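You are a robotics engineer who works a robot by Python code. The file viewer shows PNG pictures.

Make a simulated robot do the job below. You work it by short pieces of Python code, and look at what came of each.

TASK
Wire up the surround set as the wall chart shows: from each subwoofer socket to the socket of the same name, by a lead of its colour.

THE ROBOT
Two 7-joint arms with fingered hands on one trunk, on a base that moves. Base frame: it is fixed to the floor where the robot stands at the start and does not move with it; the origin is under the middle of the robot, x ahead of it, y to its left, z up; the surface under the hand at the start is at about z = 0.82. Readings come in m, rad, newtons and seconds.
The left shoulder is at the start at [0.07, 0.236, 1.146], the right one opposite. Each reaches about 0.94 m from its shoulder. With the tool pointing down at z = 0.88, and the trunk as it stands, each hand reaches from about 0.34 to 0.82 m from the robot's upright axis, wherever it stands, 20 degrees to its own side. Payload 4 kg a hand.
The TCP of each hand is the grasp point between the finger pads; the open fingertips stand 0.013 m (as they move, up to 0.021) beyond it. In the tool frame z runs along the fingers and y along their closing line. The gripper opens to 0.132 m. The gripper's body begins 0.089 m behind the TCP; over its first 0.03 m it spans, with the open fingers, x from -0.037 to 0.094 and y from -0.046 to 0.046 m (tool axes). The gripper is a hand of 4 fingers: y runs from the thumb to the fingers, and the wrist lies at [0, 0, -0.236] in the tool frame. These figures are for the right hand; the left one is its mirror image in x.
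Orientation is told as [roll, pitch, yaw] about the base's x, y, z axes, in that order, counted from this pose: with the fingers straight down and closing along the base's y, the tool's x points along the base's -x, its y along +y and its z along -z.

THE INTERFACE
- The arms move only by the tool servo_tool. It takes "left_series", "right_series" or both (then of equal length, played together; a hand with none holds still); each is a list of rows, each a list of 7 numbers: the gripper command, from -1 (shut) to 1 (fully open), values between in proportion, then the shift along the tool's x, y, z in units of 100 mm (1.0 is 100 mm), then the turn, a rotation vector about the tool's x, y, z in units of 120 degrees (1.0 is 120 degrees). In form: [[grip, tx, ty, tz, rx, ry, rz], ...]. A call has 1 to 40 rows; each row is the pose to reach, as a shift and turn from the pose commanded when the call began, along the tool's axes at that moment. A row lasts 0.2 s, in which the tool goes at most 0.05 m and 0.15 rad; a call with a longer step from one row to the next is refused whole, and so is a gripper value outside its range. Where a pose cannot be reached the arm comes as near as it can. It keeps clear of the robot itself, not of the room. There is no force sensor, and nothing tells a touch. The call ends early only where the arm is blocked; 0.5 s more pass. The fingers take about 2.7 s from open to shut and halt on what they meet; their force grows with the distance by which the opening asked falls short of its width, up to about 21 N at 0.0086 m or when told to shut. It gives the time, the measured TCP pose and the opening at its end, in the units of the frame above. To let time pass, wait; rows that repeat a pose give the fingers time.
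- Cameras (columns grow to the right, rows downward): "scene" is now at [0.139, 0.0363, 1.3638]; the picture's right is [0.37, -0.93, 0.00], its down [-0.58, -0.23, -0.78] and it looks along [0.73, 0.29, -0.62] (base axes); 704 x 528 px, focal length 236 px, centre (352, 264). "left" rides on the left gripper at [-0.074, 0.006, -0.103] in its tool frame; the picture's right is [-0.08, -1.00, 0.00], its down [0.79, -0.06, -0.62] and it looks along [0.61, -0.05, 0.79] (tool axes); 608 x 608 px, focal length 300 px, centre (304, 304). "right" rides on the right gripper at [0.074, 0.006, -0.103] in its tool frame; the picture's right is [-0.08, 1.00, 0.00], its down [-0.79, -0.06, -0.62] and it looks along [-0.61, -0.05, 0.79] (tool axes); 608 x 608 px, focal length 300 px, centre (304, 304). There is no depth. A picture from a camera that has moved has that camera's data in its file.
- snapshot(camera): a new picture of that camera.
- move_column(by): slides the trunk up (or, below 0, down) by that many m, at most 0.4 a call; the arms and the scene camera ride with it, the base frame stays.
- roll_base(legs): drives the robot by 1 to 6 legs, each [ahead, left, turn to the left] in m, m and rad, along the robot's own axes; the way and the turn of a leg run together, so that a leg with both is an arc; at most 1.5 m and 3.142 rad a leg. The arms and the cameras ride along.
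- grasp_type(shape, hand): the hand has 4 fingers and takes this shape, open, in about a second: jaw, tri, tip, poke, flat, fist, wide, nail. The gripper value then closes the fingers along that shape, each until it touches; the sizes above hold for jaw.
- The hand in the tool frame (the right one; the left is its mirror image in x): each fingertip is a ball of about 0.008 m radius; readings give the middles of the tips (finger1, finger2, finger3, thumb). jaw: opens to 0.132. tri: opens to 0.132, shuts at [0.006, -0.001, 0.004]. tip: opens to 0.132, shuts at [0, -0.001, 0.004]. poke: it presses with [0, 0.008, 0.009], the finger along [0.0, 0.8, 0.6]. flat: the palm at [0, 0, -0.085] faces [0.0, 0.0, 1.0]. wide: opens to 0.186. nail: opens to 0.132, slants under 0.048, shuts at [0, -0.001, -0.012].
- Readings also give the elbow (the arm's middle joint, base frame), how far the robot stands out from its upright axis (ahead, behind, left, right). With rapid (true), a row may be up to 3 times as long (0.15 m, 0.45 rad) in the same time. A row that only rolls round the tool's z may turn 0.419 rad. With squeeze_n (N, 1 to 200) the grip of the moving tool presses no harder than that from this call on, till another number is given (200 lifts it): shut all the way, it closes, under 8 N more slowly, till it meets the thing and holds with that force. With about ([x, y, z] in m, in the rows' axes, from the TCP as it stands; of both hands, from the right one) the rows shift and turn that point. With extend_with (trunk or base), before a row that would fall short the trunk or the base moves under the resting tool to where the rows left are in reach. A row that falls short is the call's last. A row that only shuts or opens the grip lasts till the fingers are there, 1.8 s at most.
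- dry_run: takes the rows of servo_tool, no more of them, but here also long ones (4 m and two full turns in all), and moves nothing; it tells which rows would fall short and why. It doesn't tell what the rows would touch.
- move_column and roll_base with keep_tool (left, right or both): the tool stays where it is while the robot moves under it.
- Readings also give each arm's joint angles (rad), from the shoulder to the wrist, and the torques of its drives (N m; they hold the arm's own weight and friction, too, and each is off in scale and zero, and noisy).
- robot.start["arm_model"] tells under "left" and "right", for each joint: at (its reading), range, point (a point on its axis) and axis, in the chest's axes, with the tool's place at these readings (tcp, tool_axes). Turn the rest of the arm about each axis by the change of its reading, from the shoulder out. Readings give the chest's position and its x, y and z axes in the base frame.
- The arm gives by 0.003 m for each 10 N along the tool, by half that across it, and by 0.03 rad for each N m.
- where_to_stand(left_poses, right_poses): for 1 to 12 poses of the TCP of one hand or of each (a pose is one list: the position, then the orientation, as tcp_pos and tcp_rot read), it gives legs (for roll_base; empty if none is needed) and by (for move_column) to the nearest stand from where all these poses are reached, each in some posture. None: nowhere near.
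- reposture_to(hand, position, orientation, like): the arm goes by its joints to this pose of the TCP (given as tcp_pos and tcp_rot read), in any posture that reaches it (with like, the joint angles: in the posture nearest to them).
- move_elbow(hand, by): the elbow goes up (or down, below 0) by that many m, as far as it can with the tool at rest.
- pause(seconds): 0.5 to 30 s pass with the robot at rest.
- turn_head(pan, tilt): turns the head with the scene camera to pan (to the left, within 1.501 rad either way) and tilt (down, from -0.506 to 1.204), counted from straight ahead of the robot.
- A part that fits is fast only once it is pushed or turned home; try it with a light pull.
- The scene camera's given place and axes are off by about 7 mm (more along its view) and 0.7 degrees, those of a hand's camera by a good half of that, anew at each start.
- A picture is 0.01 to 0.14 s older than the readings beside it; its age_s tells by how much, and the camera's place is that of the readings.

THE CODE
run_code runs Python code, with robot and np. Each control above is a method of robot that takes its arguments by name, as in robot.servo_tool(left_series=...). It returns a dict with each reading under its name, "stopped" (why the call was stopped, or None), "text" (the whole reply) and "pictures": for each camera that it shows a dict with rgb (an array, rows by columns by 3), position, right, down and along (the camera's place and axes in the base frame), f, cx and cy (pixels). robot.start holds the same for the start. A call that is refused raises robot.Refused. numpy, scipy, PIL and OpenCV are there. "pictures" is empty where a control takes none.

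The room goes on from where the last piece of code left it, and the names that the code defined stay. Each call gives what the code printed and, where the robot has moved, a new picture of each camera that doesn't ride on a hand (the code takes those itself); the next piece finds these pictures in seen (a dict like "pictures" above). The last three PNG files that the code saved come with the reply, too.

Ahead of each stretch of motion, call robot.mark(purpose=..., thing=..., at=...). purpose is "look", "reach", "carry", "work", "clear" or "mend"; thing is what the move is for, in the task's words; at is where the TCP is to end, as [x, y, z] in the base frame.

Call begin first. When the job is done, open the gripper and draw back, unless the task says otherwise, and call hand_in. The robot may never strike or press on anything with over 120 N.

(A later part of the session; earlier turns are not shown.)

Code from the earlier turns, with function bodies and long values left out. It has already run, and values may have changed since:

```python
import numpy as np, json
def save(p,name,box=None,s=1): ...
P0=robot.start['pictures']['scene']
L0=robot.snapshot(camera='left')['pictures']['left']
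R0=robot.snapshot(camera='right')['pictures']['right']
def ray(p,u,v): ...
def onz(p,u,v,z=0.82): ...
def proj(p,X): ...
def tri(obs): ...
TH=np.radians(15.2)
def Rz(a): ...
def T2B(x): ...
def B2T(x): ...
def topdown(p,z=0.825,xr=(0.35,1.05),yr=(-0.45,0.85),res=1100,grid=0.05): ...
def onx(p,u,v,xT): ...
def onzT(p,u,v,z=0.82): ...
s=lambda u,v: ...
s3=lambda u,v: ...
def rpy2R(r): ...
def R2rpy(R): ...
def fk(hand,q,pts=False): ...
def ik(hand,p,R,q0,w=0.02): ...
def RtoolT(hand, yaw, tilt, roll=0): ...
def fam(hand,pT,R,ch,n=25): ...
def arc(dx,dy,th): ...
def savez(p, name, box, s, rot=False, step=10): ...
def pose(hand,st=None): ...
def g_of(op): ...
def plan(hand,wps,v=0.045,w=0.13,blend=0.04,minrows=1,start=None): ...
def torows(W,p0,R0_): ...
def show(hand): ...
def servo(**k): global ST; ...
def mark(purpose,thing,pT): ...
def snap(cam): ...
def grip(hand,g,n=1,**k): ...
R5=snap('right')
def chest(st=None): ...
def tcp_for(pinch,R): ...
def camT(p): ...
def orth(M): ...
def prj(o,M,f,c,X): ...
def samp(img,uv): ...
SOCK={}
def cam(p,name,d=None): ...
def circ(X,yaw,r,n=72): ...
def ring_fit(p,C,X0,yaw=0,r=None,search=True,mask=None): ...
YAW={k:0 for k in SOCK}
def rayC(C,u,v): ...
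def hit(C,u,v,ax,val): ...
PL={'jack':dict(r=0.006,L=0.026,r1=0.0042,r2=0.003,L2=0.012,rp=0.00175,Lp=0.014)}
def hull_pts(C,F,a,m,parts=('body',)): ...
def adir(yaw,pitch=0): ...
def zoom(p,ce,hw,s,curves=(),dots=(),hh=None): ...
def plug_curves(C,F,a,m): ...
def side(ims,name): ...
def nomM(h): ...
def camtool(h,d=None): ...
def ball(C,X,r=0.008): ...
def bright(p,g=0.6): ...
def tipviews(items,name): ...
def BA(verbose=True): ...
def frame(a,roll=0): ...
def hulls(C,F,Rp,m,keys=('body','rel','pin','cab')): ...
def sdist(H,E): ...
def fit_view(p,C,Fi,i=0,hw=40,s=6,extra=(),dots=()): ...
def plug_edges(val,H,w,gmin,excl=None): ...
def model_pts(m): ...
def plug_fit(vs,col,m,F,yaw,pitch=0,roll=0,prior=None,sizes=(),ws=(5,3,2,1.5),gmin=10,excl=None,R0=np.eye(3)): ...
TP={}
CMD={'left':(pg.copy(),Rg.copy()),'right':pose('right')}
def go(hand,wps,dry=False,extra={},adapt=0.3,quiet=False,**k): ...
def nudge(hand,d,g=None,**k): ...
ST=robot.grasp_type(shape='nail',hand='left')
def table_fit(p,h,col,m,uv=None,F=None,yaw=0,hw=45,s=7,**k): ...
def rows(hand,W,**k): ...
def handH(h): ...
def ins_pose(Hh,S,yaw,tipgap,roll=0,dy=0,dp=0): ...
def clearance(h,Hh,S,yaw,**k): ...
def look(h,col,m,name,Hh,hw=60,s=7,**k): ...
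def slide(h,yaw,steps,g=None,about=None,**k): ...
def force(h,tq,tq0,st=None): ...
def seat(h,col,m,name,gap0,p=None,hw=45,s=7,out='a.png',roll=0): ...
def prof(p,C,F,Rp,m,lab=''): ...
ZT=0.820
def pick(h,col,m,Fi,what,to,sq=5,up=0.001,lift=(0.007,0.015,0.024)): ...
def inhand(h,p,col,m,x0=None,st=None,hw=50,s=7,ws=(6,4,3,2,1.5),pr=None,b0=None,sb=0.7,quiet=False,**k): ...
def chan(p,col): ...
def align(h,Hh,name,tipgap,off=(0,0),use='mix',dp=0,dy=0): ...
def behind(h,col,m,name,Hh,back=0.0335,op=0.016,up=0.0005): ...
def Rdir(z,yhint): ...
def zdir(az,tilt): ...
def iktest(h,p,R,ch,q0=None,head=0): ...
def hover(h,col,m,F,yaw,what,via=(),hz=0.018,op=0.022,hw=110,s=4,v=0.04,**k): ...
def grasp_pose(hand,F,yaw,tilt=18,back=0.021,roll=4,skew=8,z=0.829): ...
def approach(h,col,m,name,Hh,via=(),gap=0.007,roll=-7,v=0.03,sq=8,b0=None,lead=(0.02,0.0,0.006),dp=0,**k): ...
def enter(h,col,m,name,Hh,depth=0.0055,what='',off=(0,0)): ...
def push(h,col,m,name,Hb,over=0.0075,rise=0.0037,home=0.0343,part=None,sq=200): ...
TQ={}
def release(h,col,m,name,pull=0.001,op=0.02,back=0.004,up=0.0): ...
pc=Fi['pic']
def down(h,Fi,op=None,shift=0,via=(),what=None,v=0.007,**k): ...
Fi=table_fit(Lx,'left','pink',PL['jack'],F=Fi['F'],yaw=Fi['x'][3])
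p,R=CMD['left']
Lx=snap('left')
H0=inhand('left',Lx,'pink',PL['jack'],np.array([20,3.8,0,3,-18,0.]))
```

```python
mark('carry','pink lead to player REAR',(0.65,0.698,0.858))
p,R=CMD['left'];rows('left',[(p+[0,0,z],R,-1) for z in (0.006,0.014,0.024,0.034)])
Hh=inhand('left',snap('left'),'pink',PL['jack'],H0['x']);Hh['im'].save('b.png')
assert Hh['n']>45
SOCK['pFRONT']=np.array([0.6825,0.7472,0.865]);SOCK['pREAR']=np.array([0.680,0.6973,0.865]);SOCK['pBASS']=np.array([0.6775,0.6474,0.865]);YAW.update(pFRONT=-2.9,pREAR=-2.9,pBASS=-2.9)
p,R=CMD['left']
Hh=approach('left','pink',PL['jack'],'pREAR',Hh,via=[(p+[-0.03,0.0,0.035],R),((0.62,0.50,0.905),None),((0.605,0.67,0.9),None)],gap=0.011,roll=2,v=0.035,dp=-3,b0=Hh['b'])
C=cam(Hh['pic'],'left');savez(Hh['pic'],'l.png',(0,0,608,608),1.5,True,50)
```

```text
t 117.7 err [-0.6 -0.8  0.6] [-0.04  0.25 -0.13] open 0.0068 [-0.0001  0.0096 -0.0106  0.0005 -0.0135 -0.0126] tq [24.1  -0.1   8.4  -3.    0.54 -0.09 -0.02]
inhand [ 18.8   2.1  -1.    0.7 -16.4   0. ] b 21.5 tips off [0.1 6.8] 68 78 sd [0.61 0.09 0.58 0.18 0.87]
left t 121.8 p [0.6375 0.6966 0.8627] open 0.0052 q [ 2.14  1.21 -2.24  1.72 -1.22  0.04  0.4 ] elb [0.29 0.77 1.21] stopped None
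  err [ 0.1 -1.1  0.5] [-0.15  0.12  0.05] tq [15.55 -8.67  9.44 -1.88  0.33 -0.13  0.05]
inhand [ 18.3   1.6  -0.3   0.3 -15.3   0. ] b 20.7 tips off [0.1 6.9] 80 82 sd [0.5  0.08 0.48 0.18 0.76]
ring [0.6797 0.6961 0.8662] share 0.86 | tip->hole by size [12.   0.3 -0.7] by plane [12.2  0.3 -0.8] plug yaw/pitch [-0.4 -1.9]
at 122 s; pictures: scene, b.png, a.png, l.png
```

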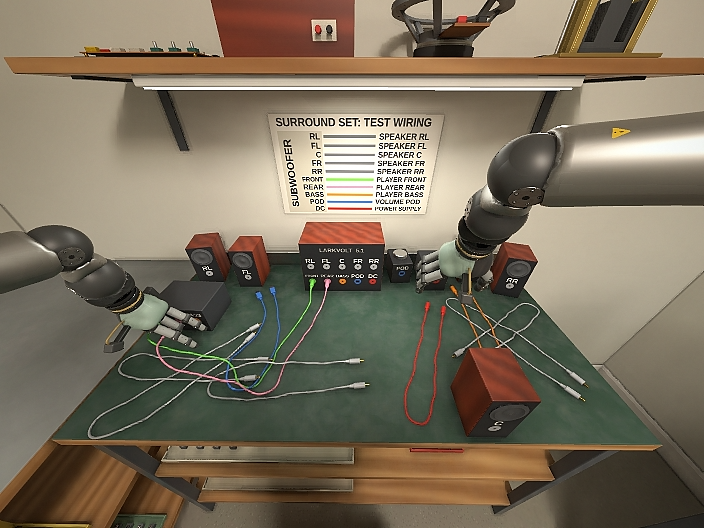

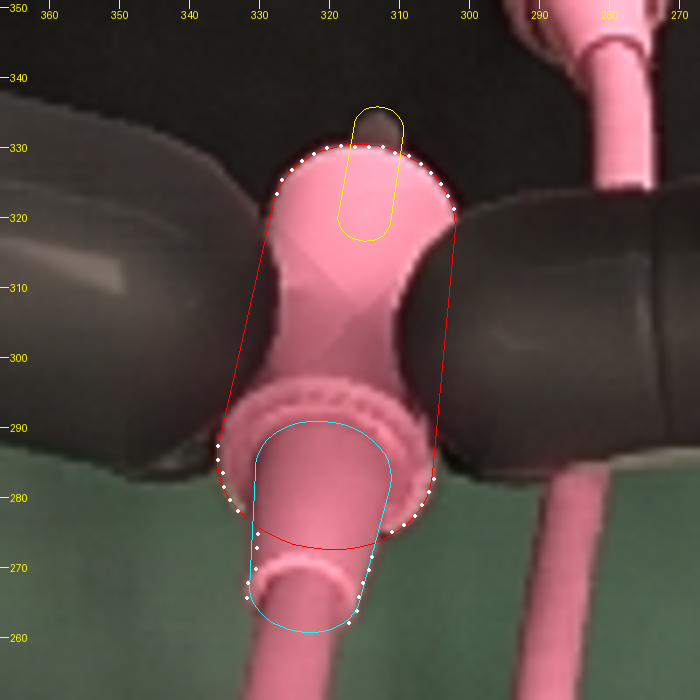

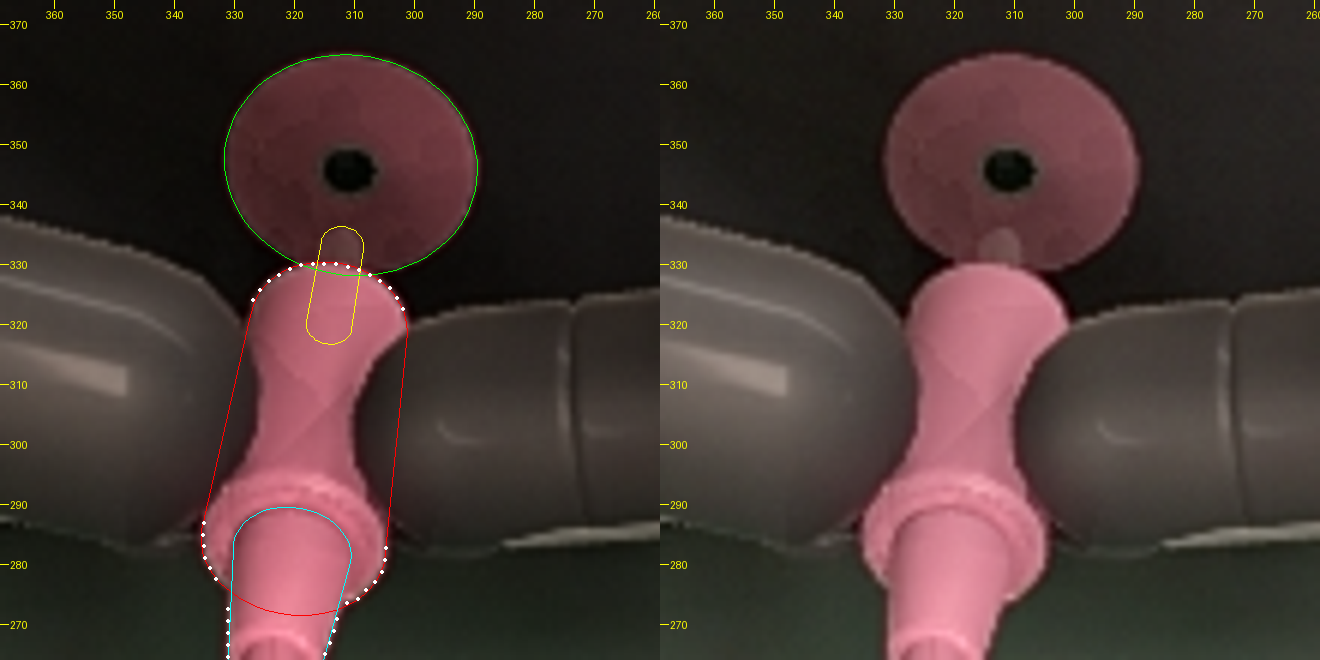

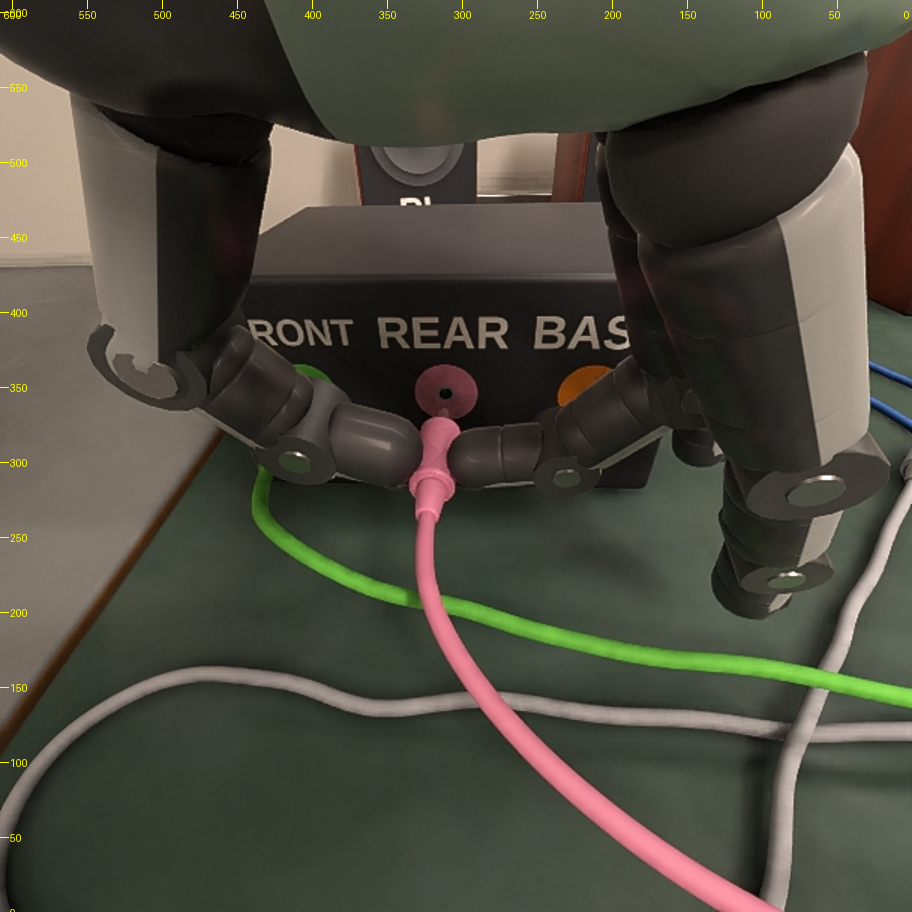

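```python
def enter(h,col,m,name,Hh,depth=0.0055,what='',off=(0,0),dy=0,dp=0):
    a=adir(YAW[name]);gap=(Hh['X']-Hh['tip'])@a
    p1,R1_=align(h,Hh,name,min(gap-0.001,0.003),use='size',off=off,dy=dy,dp=dp);p2,_=align(h,Hh,name,-depth,use='size',off=off,dy=dy,dp=dp)
    mark('work',what,p2);tq=np.array(ST[h+'_joint torques'])
    W=plan(h,[(p1,R1_)],start=CMD[h],v=0.006,w=0.04)+[(p1+(p2-p1)*t,R1_,-1) for t in (0.25,0.5,0.75,1)]
    rows(h,W);print('  force',force(h,ST[h+'_joint torques'],tq))
    pc=snap(h);best=None
    for db,dpp in ((0,0),(2,3),(4,5)):
        a0=adir(Hh['x'][3],Hh['x'][4]);x0=Hh['x'].copy();x0[:3]-=a0*db;x0[4]+=dpp
        try: Hn=inhand(h,pc,col,m,x0,quiet=True)
        except Exception as e: continue
        if best is None or Hn['n']>best['n']: best=Hn
    return look(h,col,m,name,best)
Hh=enter('left','pink',PL['jack'],'pREAR',Hh,depth=0.0065,what='pink plug into player REAR',dy=-2.5)
C=cam(P0,'scene');print('right bench foot',hit(C,497,518,2,0),hit(C,495,508,2,0),'top',[hit(C,598,433,2,z) for z in (0.72,0.8)],[hit(C,704,440,2,z) for z in (0.72,0.8)],hit(C,640,528,2,0.76))
C=cam(R0,'right');print([hit(C,u/1.5,v/1.5,2,0.0) for u,v in [(258,185),(262,205),(232,175),(130,0)]],[hit(C,102/1.5,318/1.5,2,z) for z in (0.72,0.8)],[hit(C,0,203/1.5,2,z) for z in (0.72,0.8)])
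C=cam(L0,'left');print([hit(C,u/1.5,v/1.5,2,0.0) for u,v in [(822,312),(868,168)]])
```

```text
t 123.7 err [-0.2 -0.8 -1.6] [0.03 0.21 0.11] open 0.0052 [-0.0001  0.0096 -0.0106  0.0002 -0.0129 -0.0129] tq [16.61 -7.95 10.6  -2.4   1.83 -0.35  0.09]
  force [ 5.2 -1.  -1.5]
inhand [ 16.9   1.4   0.7  -0.2 -13.3   0. ] b 18.9 tips off [0.2 6.9] 83 88 sd [0.44 0.08 0.42 0.18 0.75]
ring [0.6791 0.696  0.8647] share 0.57 | tip->hole by size [-3.7 -0.  -0.2] by plane [-2.9  0.  -0.7] plug yaw/pitch [-3.1  1.8]
right bench foot [ 0.3272 -0.5609  0.    ] [ 0.3552 -0.5628  0.    ] top [array([ 0.4011, -0.5472,  0.72  ]), array([ 0.3695, -0.4797,  0.8   ])] [array([ 0.4154, -0.7765,  0.72  ]), array([ 0.382 , -0.6806,  0.8   ])] [ 0.244  -0.4894  0.76  ]
[array([ 0.3232, -0.5596,  0.    ]), array([ 0.3636, -0.5759,  0.    ]), array([ 0.284 , -0.6067,  0.    ]), array([-0.0383, -0.6117,  0.    ])] [array([ 0.388, -0.547,  0.72 ]), array([ 0.3805, -0.4758,  0.8   ])] [array([ 0.2485, -0.5497,  0.72  ]), array([ 0.2609, -0.478 ,  0.8   ])]
[array([-0.1394, -0.6069,  0.    ]), array([ 0.2131, -0.6094,  0.    ])]
at 124 s; pictures: scene, a.png
```

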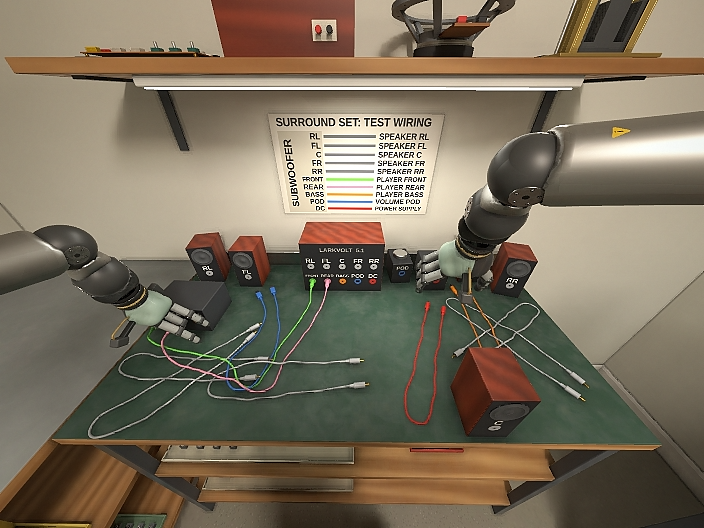

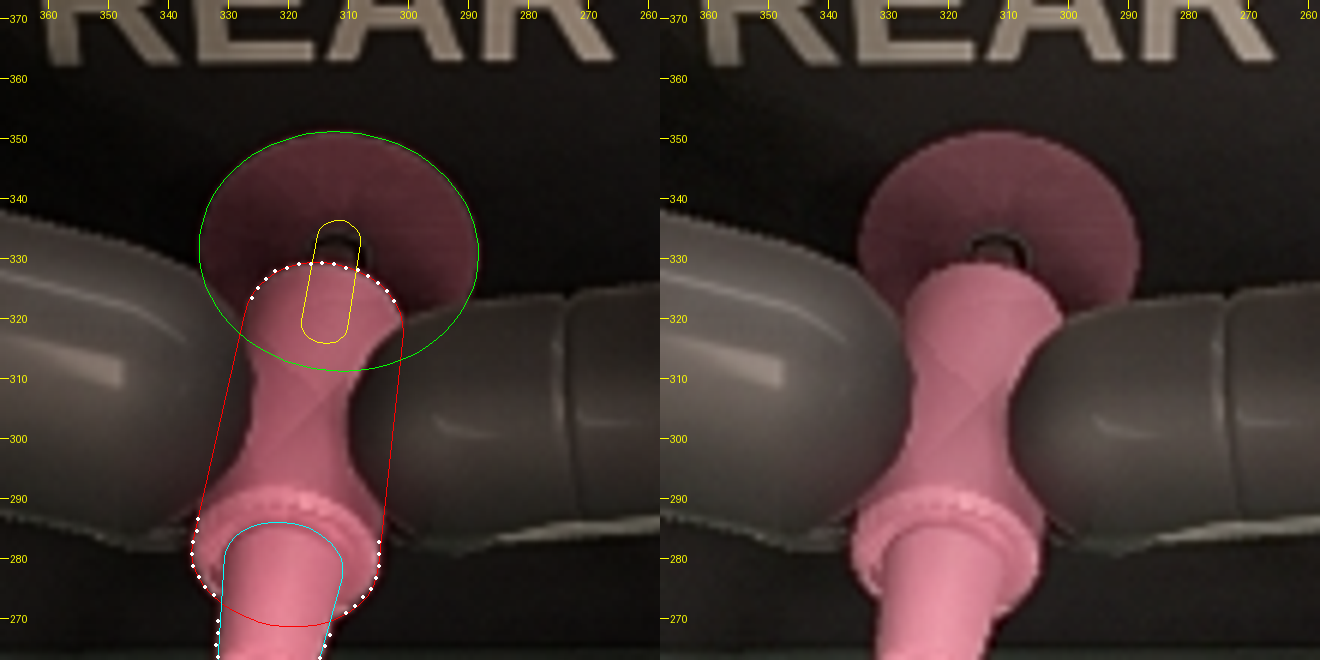

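```python
def letgo(h,name,op=0.018):
    a=adir(YAW[name]);p,R=CMD[h];g=g_of(op);mark('clear','plug in '+name,p-a*0.02+[0,0,0.04])
    rows(h,[(p-a*0.001,R,g),(p-a*0.006-[0,0,0.002],R,g),(p-a*0.016-[0,0,0.002],R,g)])
def drive(x,y,head=0,keep=None):
    global ST
    bx,by,bh=ST['robot x, y, heading'];tg=T2B((x,y,0));d=Rz(-bh)@np.array([tg[0]-bx,tg[1]-by,0])
    old={h:pose(h) for h in CMD};k=dict(keep_tool=keep) if keep else {}
    ST=robot.roll_base(legs=[arc(d[0],d[1],TH+np.radians(head)-bh)],**k)
    for h in CMD: CMD[h]=pose(h)
    print('base',B2T(list(ST['robot x, y, heading'][:2])+[0]),np.degrees(ST['robot x, y, heading'][2]-TH).round(2),ST['stopped'],'t',ST['time'])
letgo('left','pREAR')
Fi=seat('left','pink',PL['jack'],'pREAR',0.009,out='b.png')
p,R=CMD['left']
mark('reach','orange lead, first plug',(0.85,-0.18,0.82))
go('left',[(p+[-0.008,0,0.06],R,g_of(0.022)),((0.66,0.50,1.0),RtoolT('left',-15,18,-4))],v=0.04,blend=0.04)
drive(0.09,-0.15)
Lx=snap('left');savez(Lx,'l.png',(0,0,608,608),1.5,True,50)
```

```text
t 125.5 err [-1.3 -0.  -1. ] [0.07 0.09 0.13] open 0.0181 [ 0.0009  0.0171 -0.0104 -0.0003 -0.0187 -0.012 ] tq [14.96 -7.74  9.26 -1.5   0.46 -0.11  0.04]
gap 10.8 mm yaw/pitch [0.8 1.2] 121 138 ring moved [-0.9 -0.4 -0.7] share 0.74 tips [-44.3   1.    3.9]
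left t 127.7 p [0.6601 0.4985 0.9993] open 0.0218 q [ 2.26  0.94 -2.02  1.88 -1.28  0.27  0.7 ] elb [0.34 0.72 1.28] stopped None
  err [ 0.1 -1.5 -0.7] [0.2  0.03 0.26] tq [17.02 -6.37  9.42 -2.99  0.51  0.    0.11]
base [ 0.0946 -0.1433  0.    ] 0.5 None t 129.9
at 130 s; pictures: scene, b.png, l.png
```

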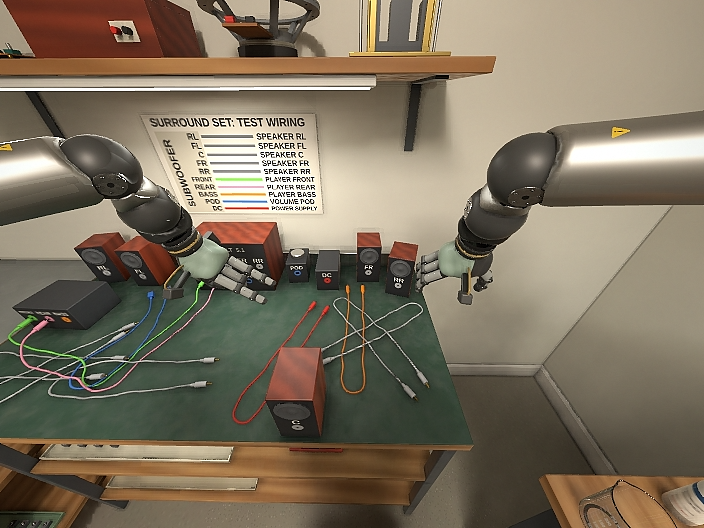

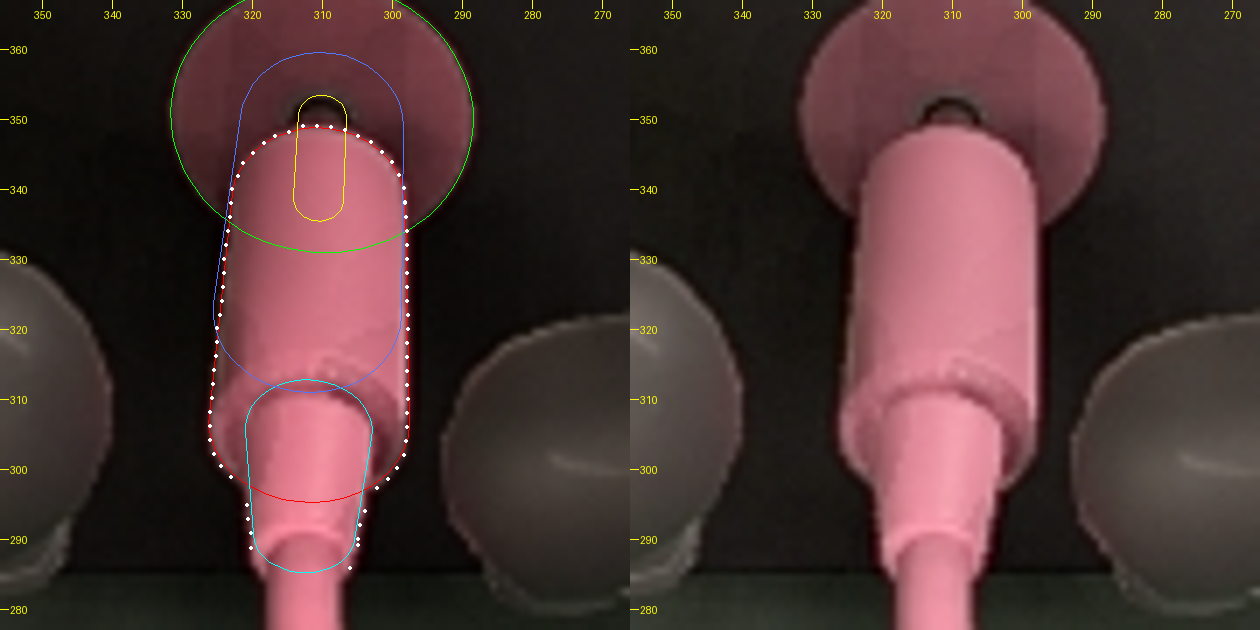

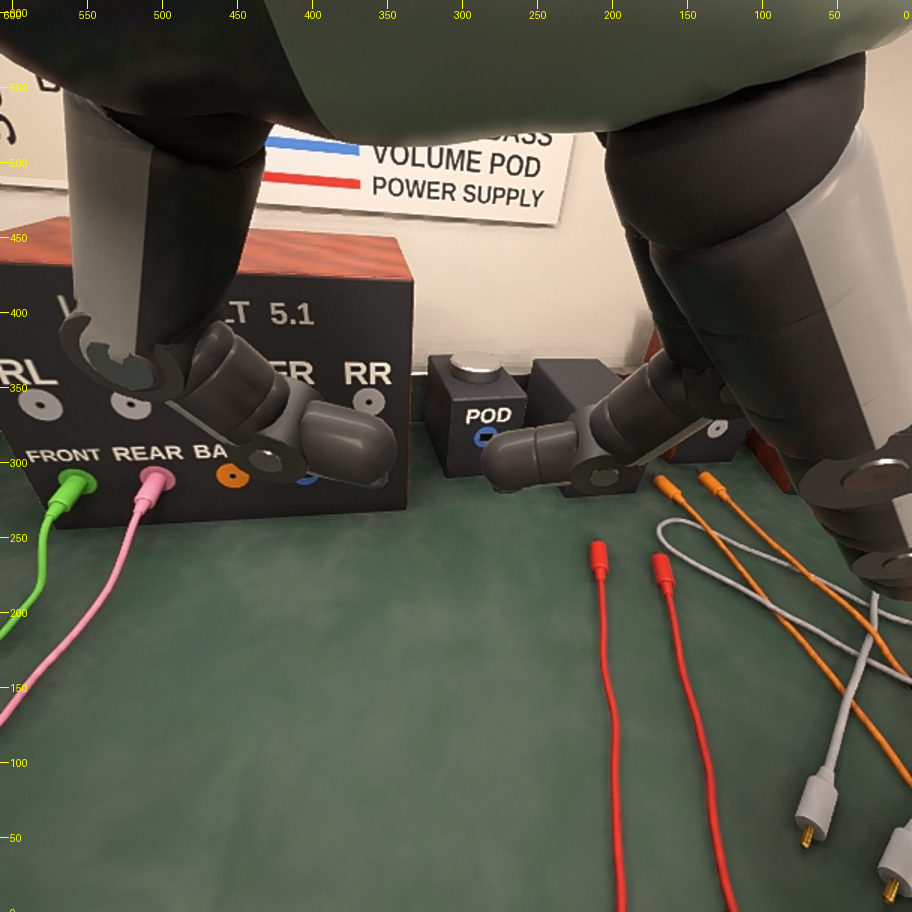

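```python
C=cam(Lx,'left')
for n in ('sRR','sBASS','sRL','FR'):
    G=ring_fit(Lx,C,SOCK[n],YAW[n],search=8);oo,d=rayC(C,*G['uv']);print(n,((G['X']-SOCK[n])*1000).round(1),((oo+d*(SOCK[n][0]-oo[0])/d[0]-SOCK[n])*1000).round(1),G['share'])
savez(R5,'a.png',(0,0,280,270),4.5,True)
Rx=snap('right');savez(Rx,'b.png',(300,0,608,300),4,True)
savez(R0,'c.png',(230,215,370,380),8,True)
```

```text
sRR [-1.9  0.4 -0. ] [ 0.   0.3 -1. ] 0.7638888888888888
sBASS [-0.7  0.3 -0.6] [ 0.   0.5 -1.1] 0.8055555555555556
sRL [-0.9 -0.3 -0.5] [ 0.   0.3 -0.9] 1.0
FR [-4.9  3.1  1.2] [ 0.  -2.  -1.9] 0.9305555555555556
at 130 s; pictures: a.png, b.png, c.png
```

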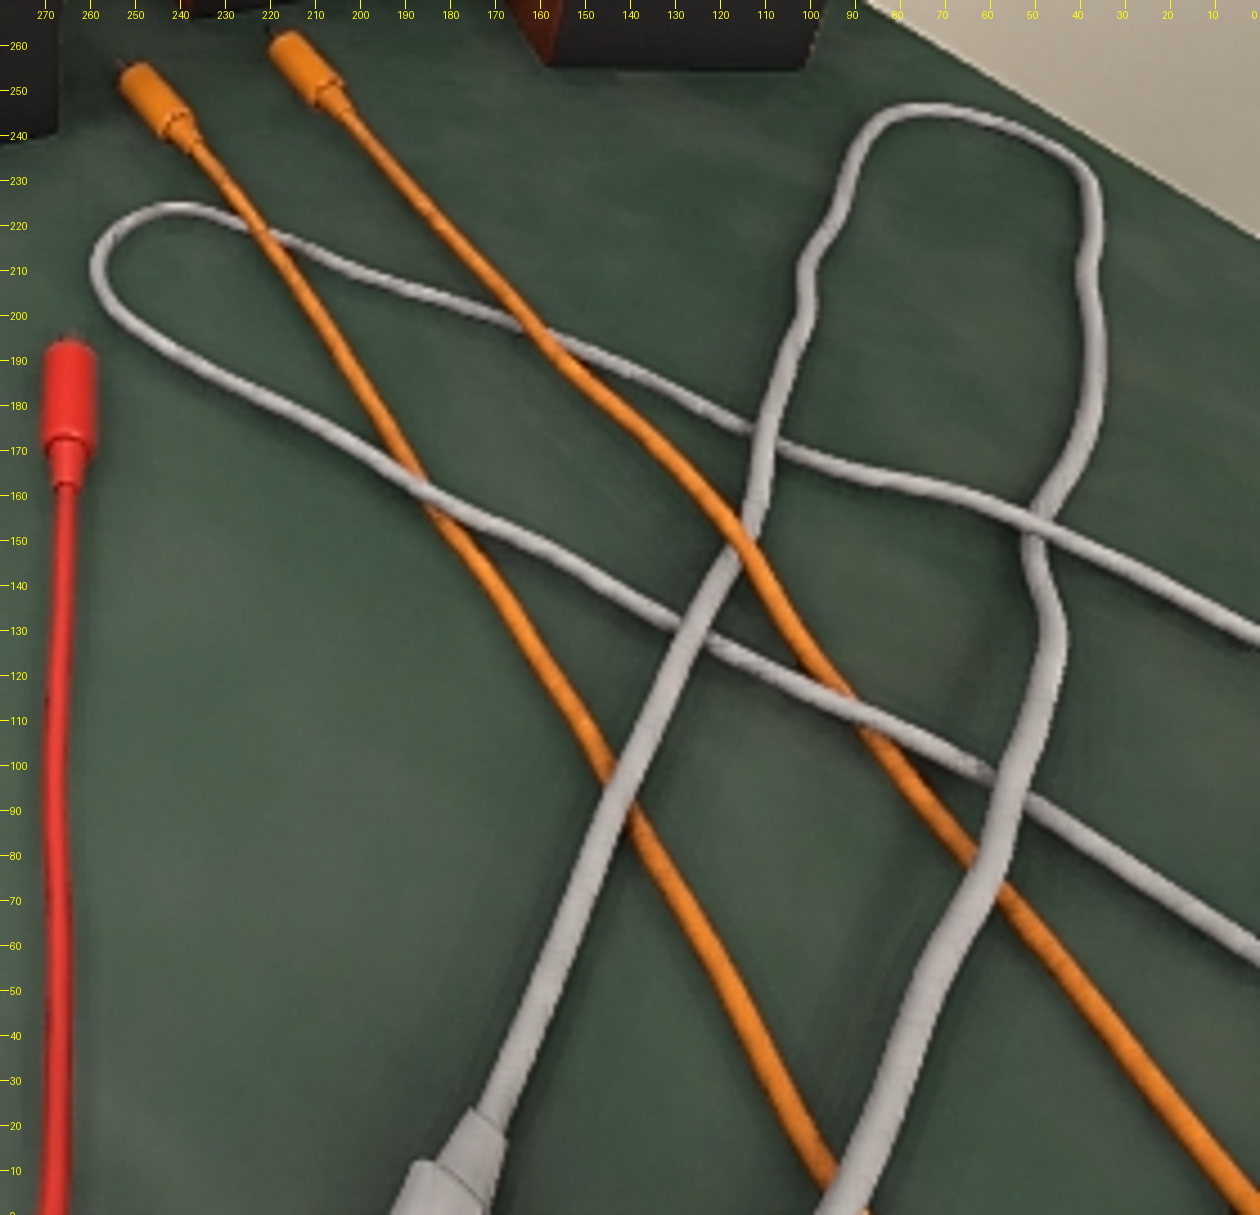

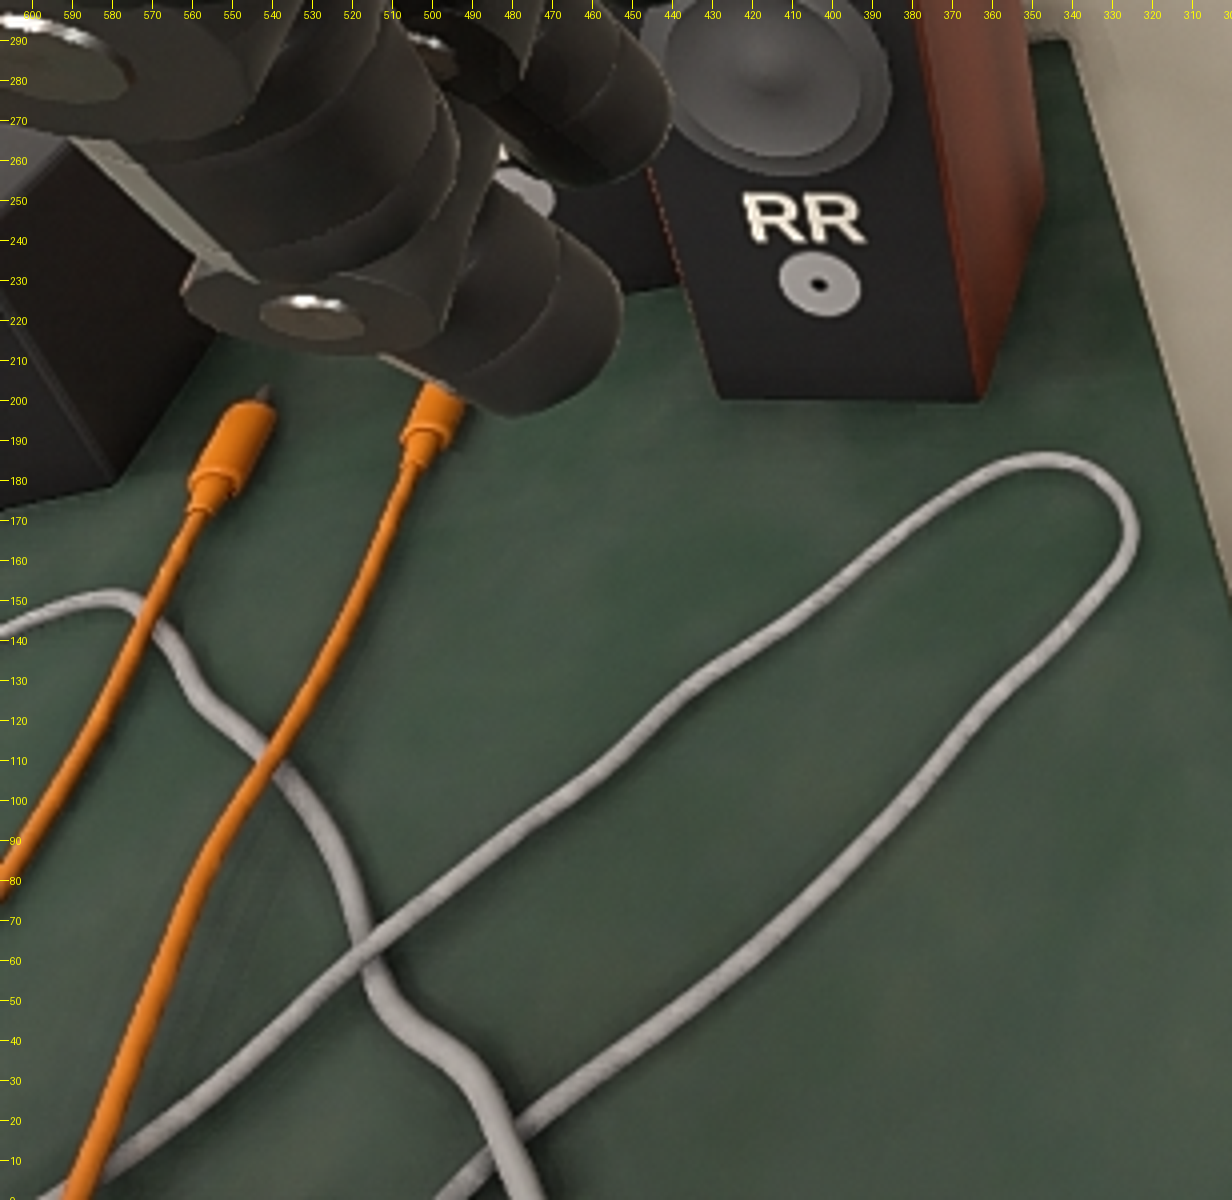

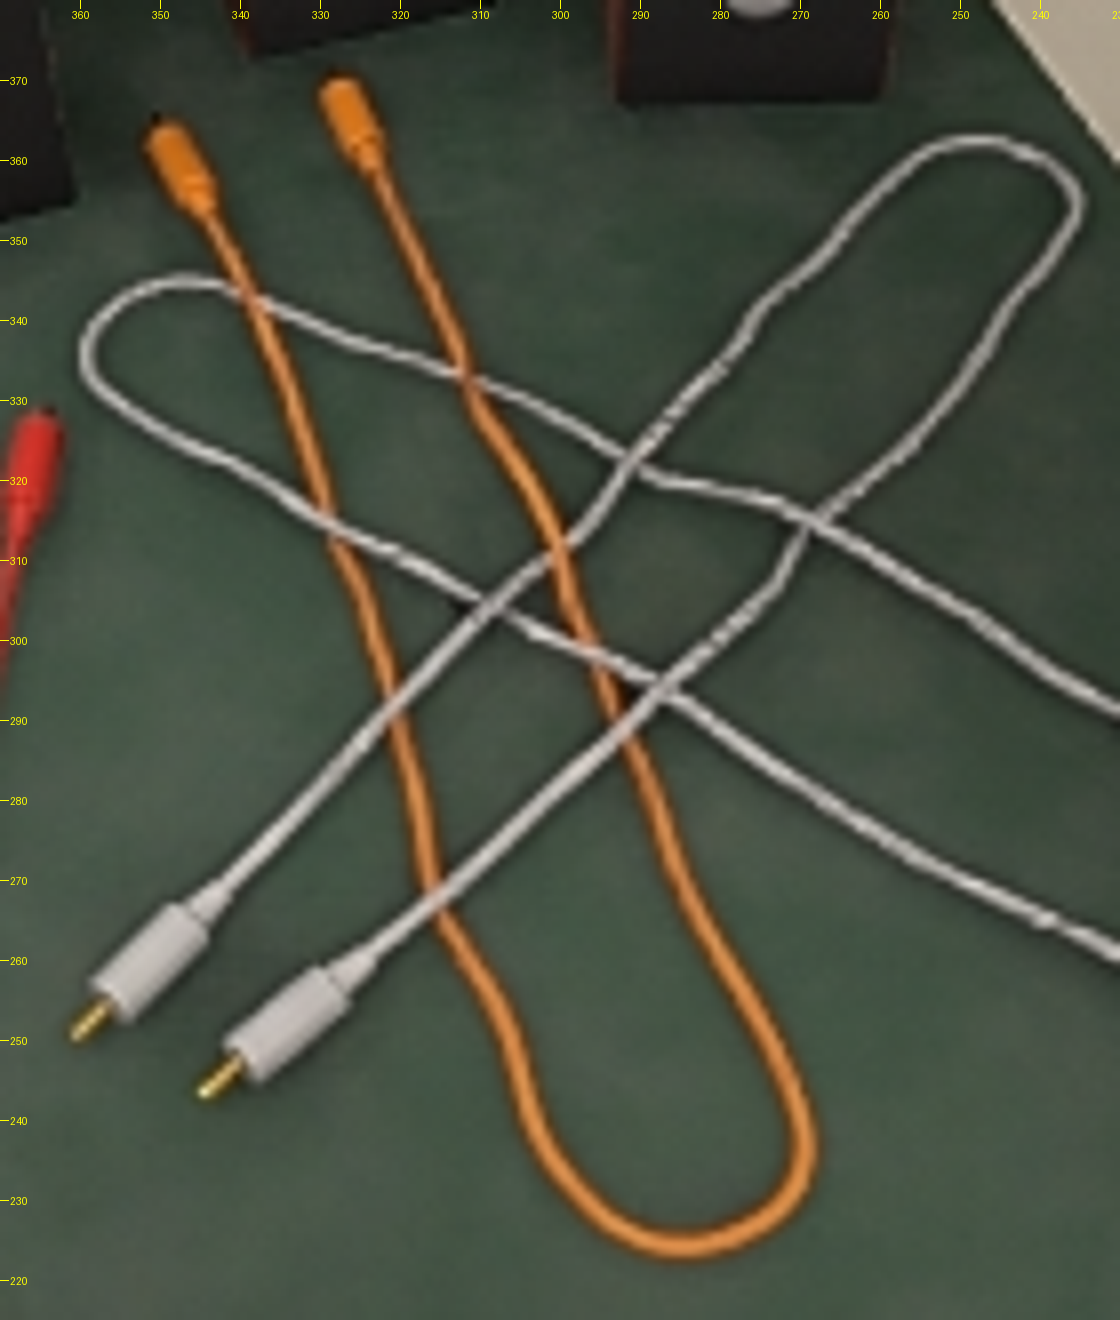

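```python
vs=[(Lx,cam(Lx,'left')),(R5,cam(R5,'right')),(Rx,cam(Rx,'right'))];ims=[]
for nm,uv in [('o1',(249,252)),('o2',(216,259))]:
    F0=hit(vs[1][1],*uv,2,0.826)
    TP[nm]=Fi=plug_fit(vs if nm=='o1' else vs[:2],'orange',PL['jack'],F0,0,prior=lambda x:[(x[2]-826)/0.5,x[4]],ws=(4,3,2,1.5));print(nm,Fi['x'].round(1),Fi['n'],Fi['N'])
C=vs[2][1];rr=[hit(C,320+ (608-320)-u/4,300-v/4,2,ZT) for u,v in [(720,398),(982,402)]];print('RR base',rr,'DC corner',hit(C,608-115/4,300-486/4,2,ZT))
d=rr[0]-rr[1];YAW['RR']=float(np.degrees(np.arctan2(-d[0],d[1])));print(YAW['RR'])
G=ring_fit(Rx,C,SOCK['RR'],YAW['RR'],search=8);print(G['X'],G['share'])
pg,Rg=grasp_pose('left',TP['o2']['F'],TP['o2']['x'][3],skew=27,back=0.0185)
print(pg+np.array(ST['left_fingertips'])@Rg.T)
go('left',[((0.76,-0.10,0.93),Rg),(pg+[-0.01,0.003,0.05],Rg),(pg,Rg)],dry=True)
```

```text
o1 [ 872.8 -124.9  826.7    5.    -1.    -0. ] 93 148
o2 [ 873.3 -179.7  826.    -0.7    0.1   -0. ] 62 93
RR base [array([ 0.8497, -0.2542,  0.82  ]), array([ 0.8264, -0.3291,  0.82  ])] DC corner [ 0.8625 -0.0934  0.82  ]
-17.243918818680324
[ 0.8326 -0.2919  0.8677] 1.0
[[ 0.7863 -0.2622  0.8301]
 [ 0.845  -0.1987  0.8304]
 [ 0.8265 -0.2803  0.8434]
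 [ 0.8625 -0.163   0.8283]]
12 rows: every row is in reach
at 130 s; pictures: scene
```

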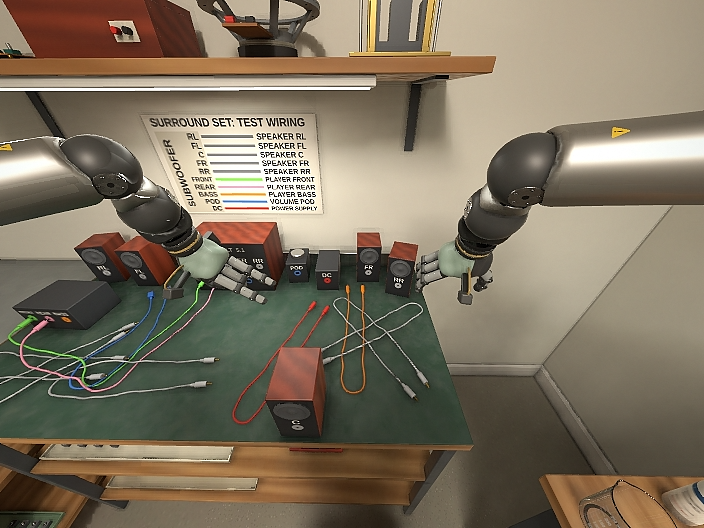

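```python
SOCK['RR']=np.array([0.8335,-0.2922,0.865]);YAW['RR']=-17.3
pg,Rg=grasp_pose('left',TP['o2']['F'],0,skew=30,back=0.0185)
go('left',[((0.75,-0.12,0.92),Rg),(pg+[-0.02,0.006,0.035],Rg),(pg+[-0.004,0.001,0.016],Rg)],v=0.035,blend=0.04)
pc=snap('left');Fi=table_fit(pc,'left','orange',PL['jack'],F=TP['o2']['F'],yaw=0,hw=110,s=4);Fi['pic']=pc;Fi['im'].save('a.png');savez(pc,'l.png',(0,0,608,608),1.3,True,50)
Rx=snap('right');savez(Rx,'b.png',(330,100,608,400),3,True)
```

```text
left t 133.9 p [ 0.853  -0.1808  0.8332] open 0.0218 q [ 1.67 -0.21 -2.22  0.51 -0.92  0.58  0.48] elb [ 0.5  -0.    1.16] stopped None
  err [ 0.8  1.8 -1.2] [ 0.1  -0.09  0.16] tq [26.58  0.62  3.54 -5.16  0.62 -0.04  0.04]
orange [ 873.6 -178.   826.    -0.1   -0.     0. ] 133 150
at 134 s; pictures: scene, a.png, l.png, b.png
```

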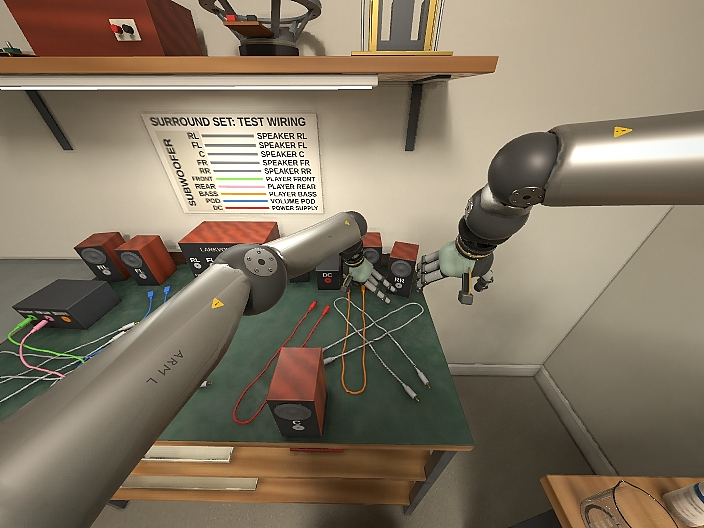

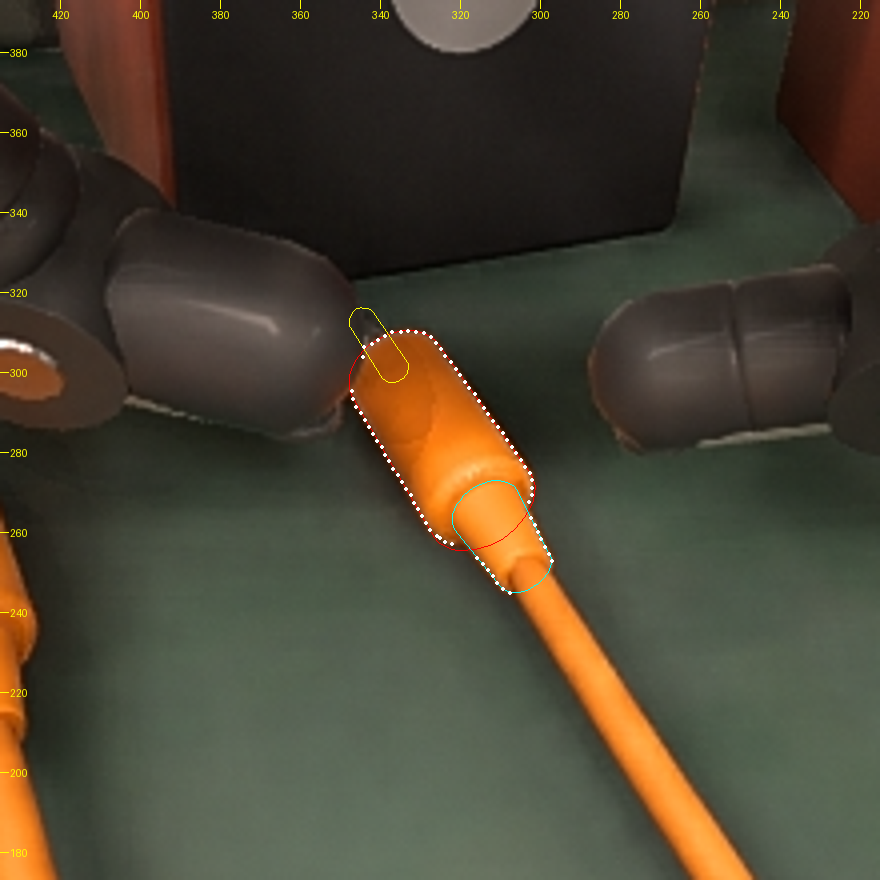

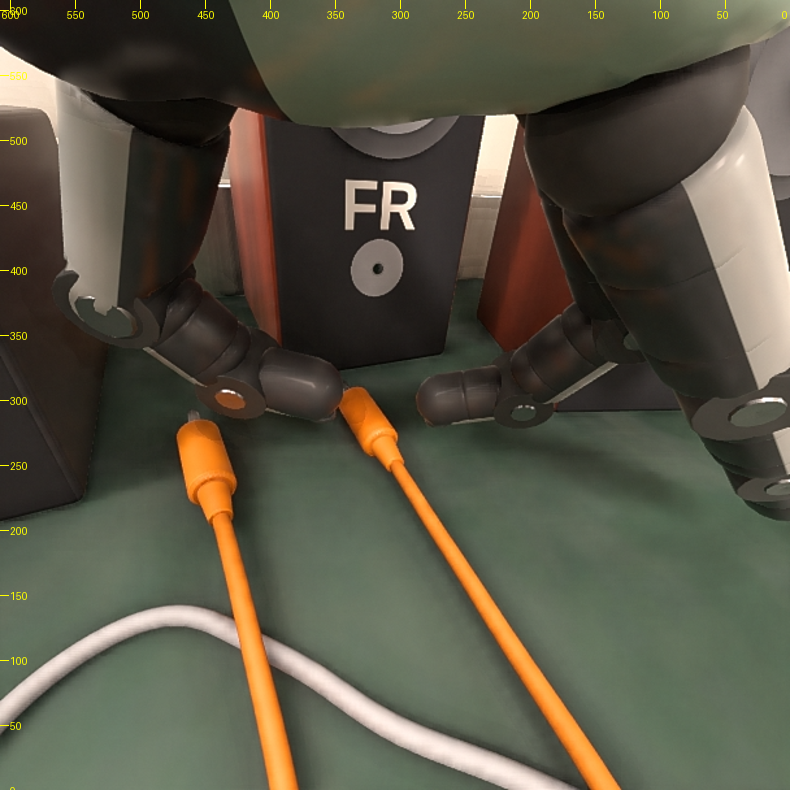

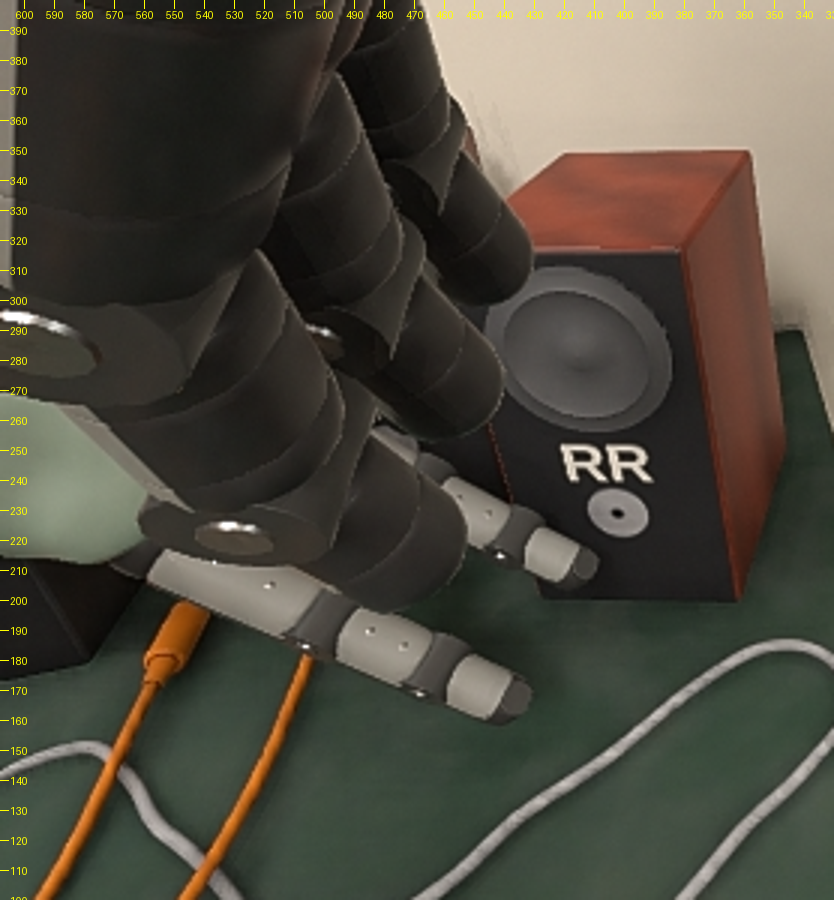

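```python
G=ring_fit(pc,cam(pc,'left'),SOCK['FR'],YAW['FR'],search=8);print('FR',G['X'],G['share'])
C=cam(pc,'left');e=[hit(C,420-(u-80)/4+0,380-(v-52)/4,2,ZT) for u,v in [(360,277),(670,229)]];d=e[0]-e[1];print(e,np.degrees(np.arctan2(-d[0],d[1])))
down('left',Fi,skew=30,back=0.0172)
Lx=snap('left');Fi=table_fit(Lx,'left','orange',PL['jack'],F=Fi['F'],yaw=Fi['x'][3])
Hh=pick('left','orange',PL['jack'],Fi,'orange lead to subwoofer BASS',(0.825,0.253,0.856))
```

```text
FR [ 0.9015 -0.1974  0.8648] 1.0
[array([ 0.9058, -0.182 ,  0.82  ]), array([ 0.9057, -0.234 ,  0.82  ])] -0.18121358106638574
  err [0.1 2.4 0.1] [ 0.22 -0.1   0.03] tq [23.3  -0.7   2.82 -4.84  0.55  0.15  0.02]
  tips z [0.8303 0.831  0.8436 0.8305]
orange [ 873.9 -178.1  826.1   -0.1   -0.     0. ] 147 162
t 136.6 err [1.8 1.7 1.2] [ 0.04  0.13 -0.06] open 0.0077 [-0.0002  0.0091 -0.0113  0.0001 -0.016  -0.0131] tq [25.36  0.78  1.71 -6.47  0.55 -0.3   0.02]
inhand [ 15.2   5.1   3.2  10.2 -15.   -0. ] b 17.5 tips off [1.  4.7] 90 98 sd [0.44 0.09 0.41 0.12 0.72]
inhand [ 15.2   5.1   3.2  10.2 -15.   -0. ] b 17.4 tips off [1.  4.7] 90 98 sd [0.44 0.09 0.42 0.12 0.73]
inhand [ 14.9   5.4   3.1  11.1 -16.7  -0. ] b 17.3 tips off [1.  4.4] 41 44 sd [0.67 0.26 0.68 0.61 0.98]
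  on table: z 0.8270 pitch 1.8
t 137.8 err [-0.4  1.7  0.4] [ 0.28  0.   -0.15] open 0.0058 [-0.0002  0.0091 -0.0113 -0.0007 -0.0152 -0.0119] tq [26.03  0.2   2.21 -6.17  0.72 -0.02  0.09]
inhand [ 14.9   4.1   3.8   7.  -11.8  -0. ] b 16.5 tips off [0.8 4.5] 97 103 sd [0.38 0.07 0.35 0.12 0.69]
at 138 s; pictures: scene, a.png
```

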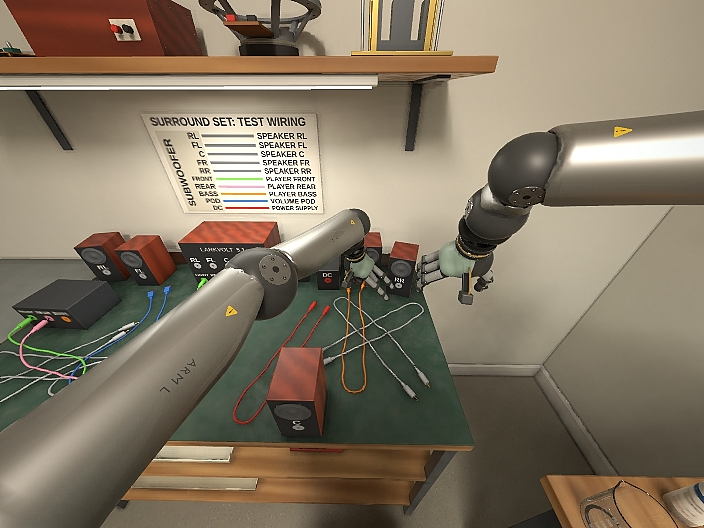

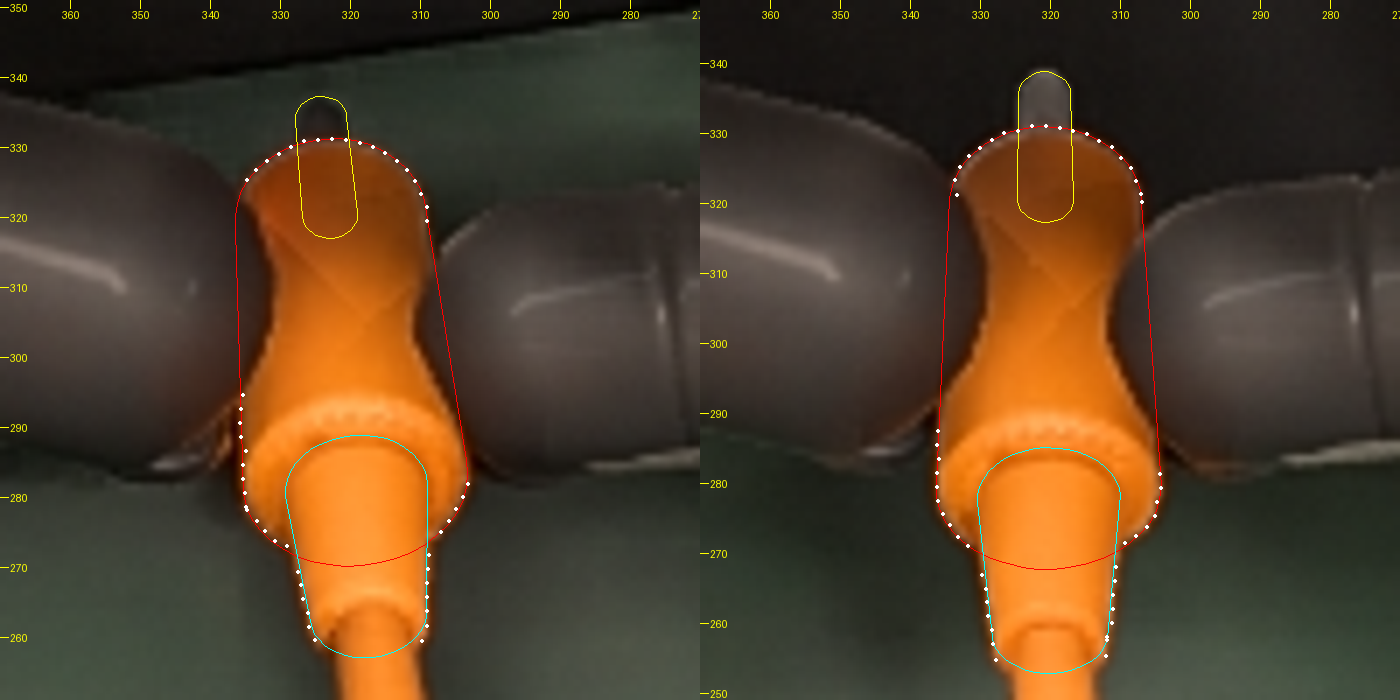

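```python
SOCK['FR']=np.array([0.9017,-0.1978,0.8648]);YAW['FR']=-0.2
p,R=CMD['left']
Hh=approach('left','orange',PL['jack'],'sBASS',Hh,via=[(p+[-0.06,0.02,0.05],R),((0.755,-0.02,0.915),None),((0.765,0.20,0.90),None)],gap=0.009,roll=0,v=0.03,sq=9,b0=Hh['b'])
savez(Hh['pic'],'l.png',(0,0,608,608),1.3,True,50)
```

```text
left t 145.9 p [0.8139 0.2568 0.8564] open 0.0 q [ 1.83  0.58 -2.17  0.92 -1.12  0.38  0.28] elb [0.46 0.26 1.21] stopped None
  err [-1.   6.  -1.6] [-0.05  0.3   0.06] tq [25.11 -2.22  6.45 -3.75  0.46 -0.09  0.03]
inhand [17.1  3.6 13.8  7.1 -2.9 -0. ] b 17.3 tips off [ 1.  -1.7] 6 11 sd [ 1.18  0.78  1.78  9.47 12.1 ]
ring [0.8522 0.2526 0.8642] share 0.72 | tip->hole by size [ 10.3  -5.7 -11.4] by plane [  9.3  -5.7 -10.7] plug yaw/pitch [0.2 8.7]
at 146 s; pictures: scene, a.png, l.png
```

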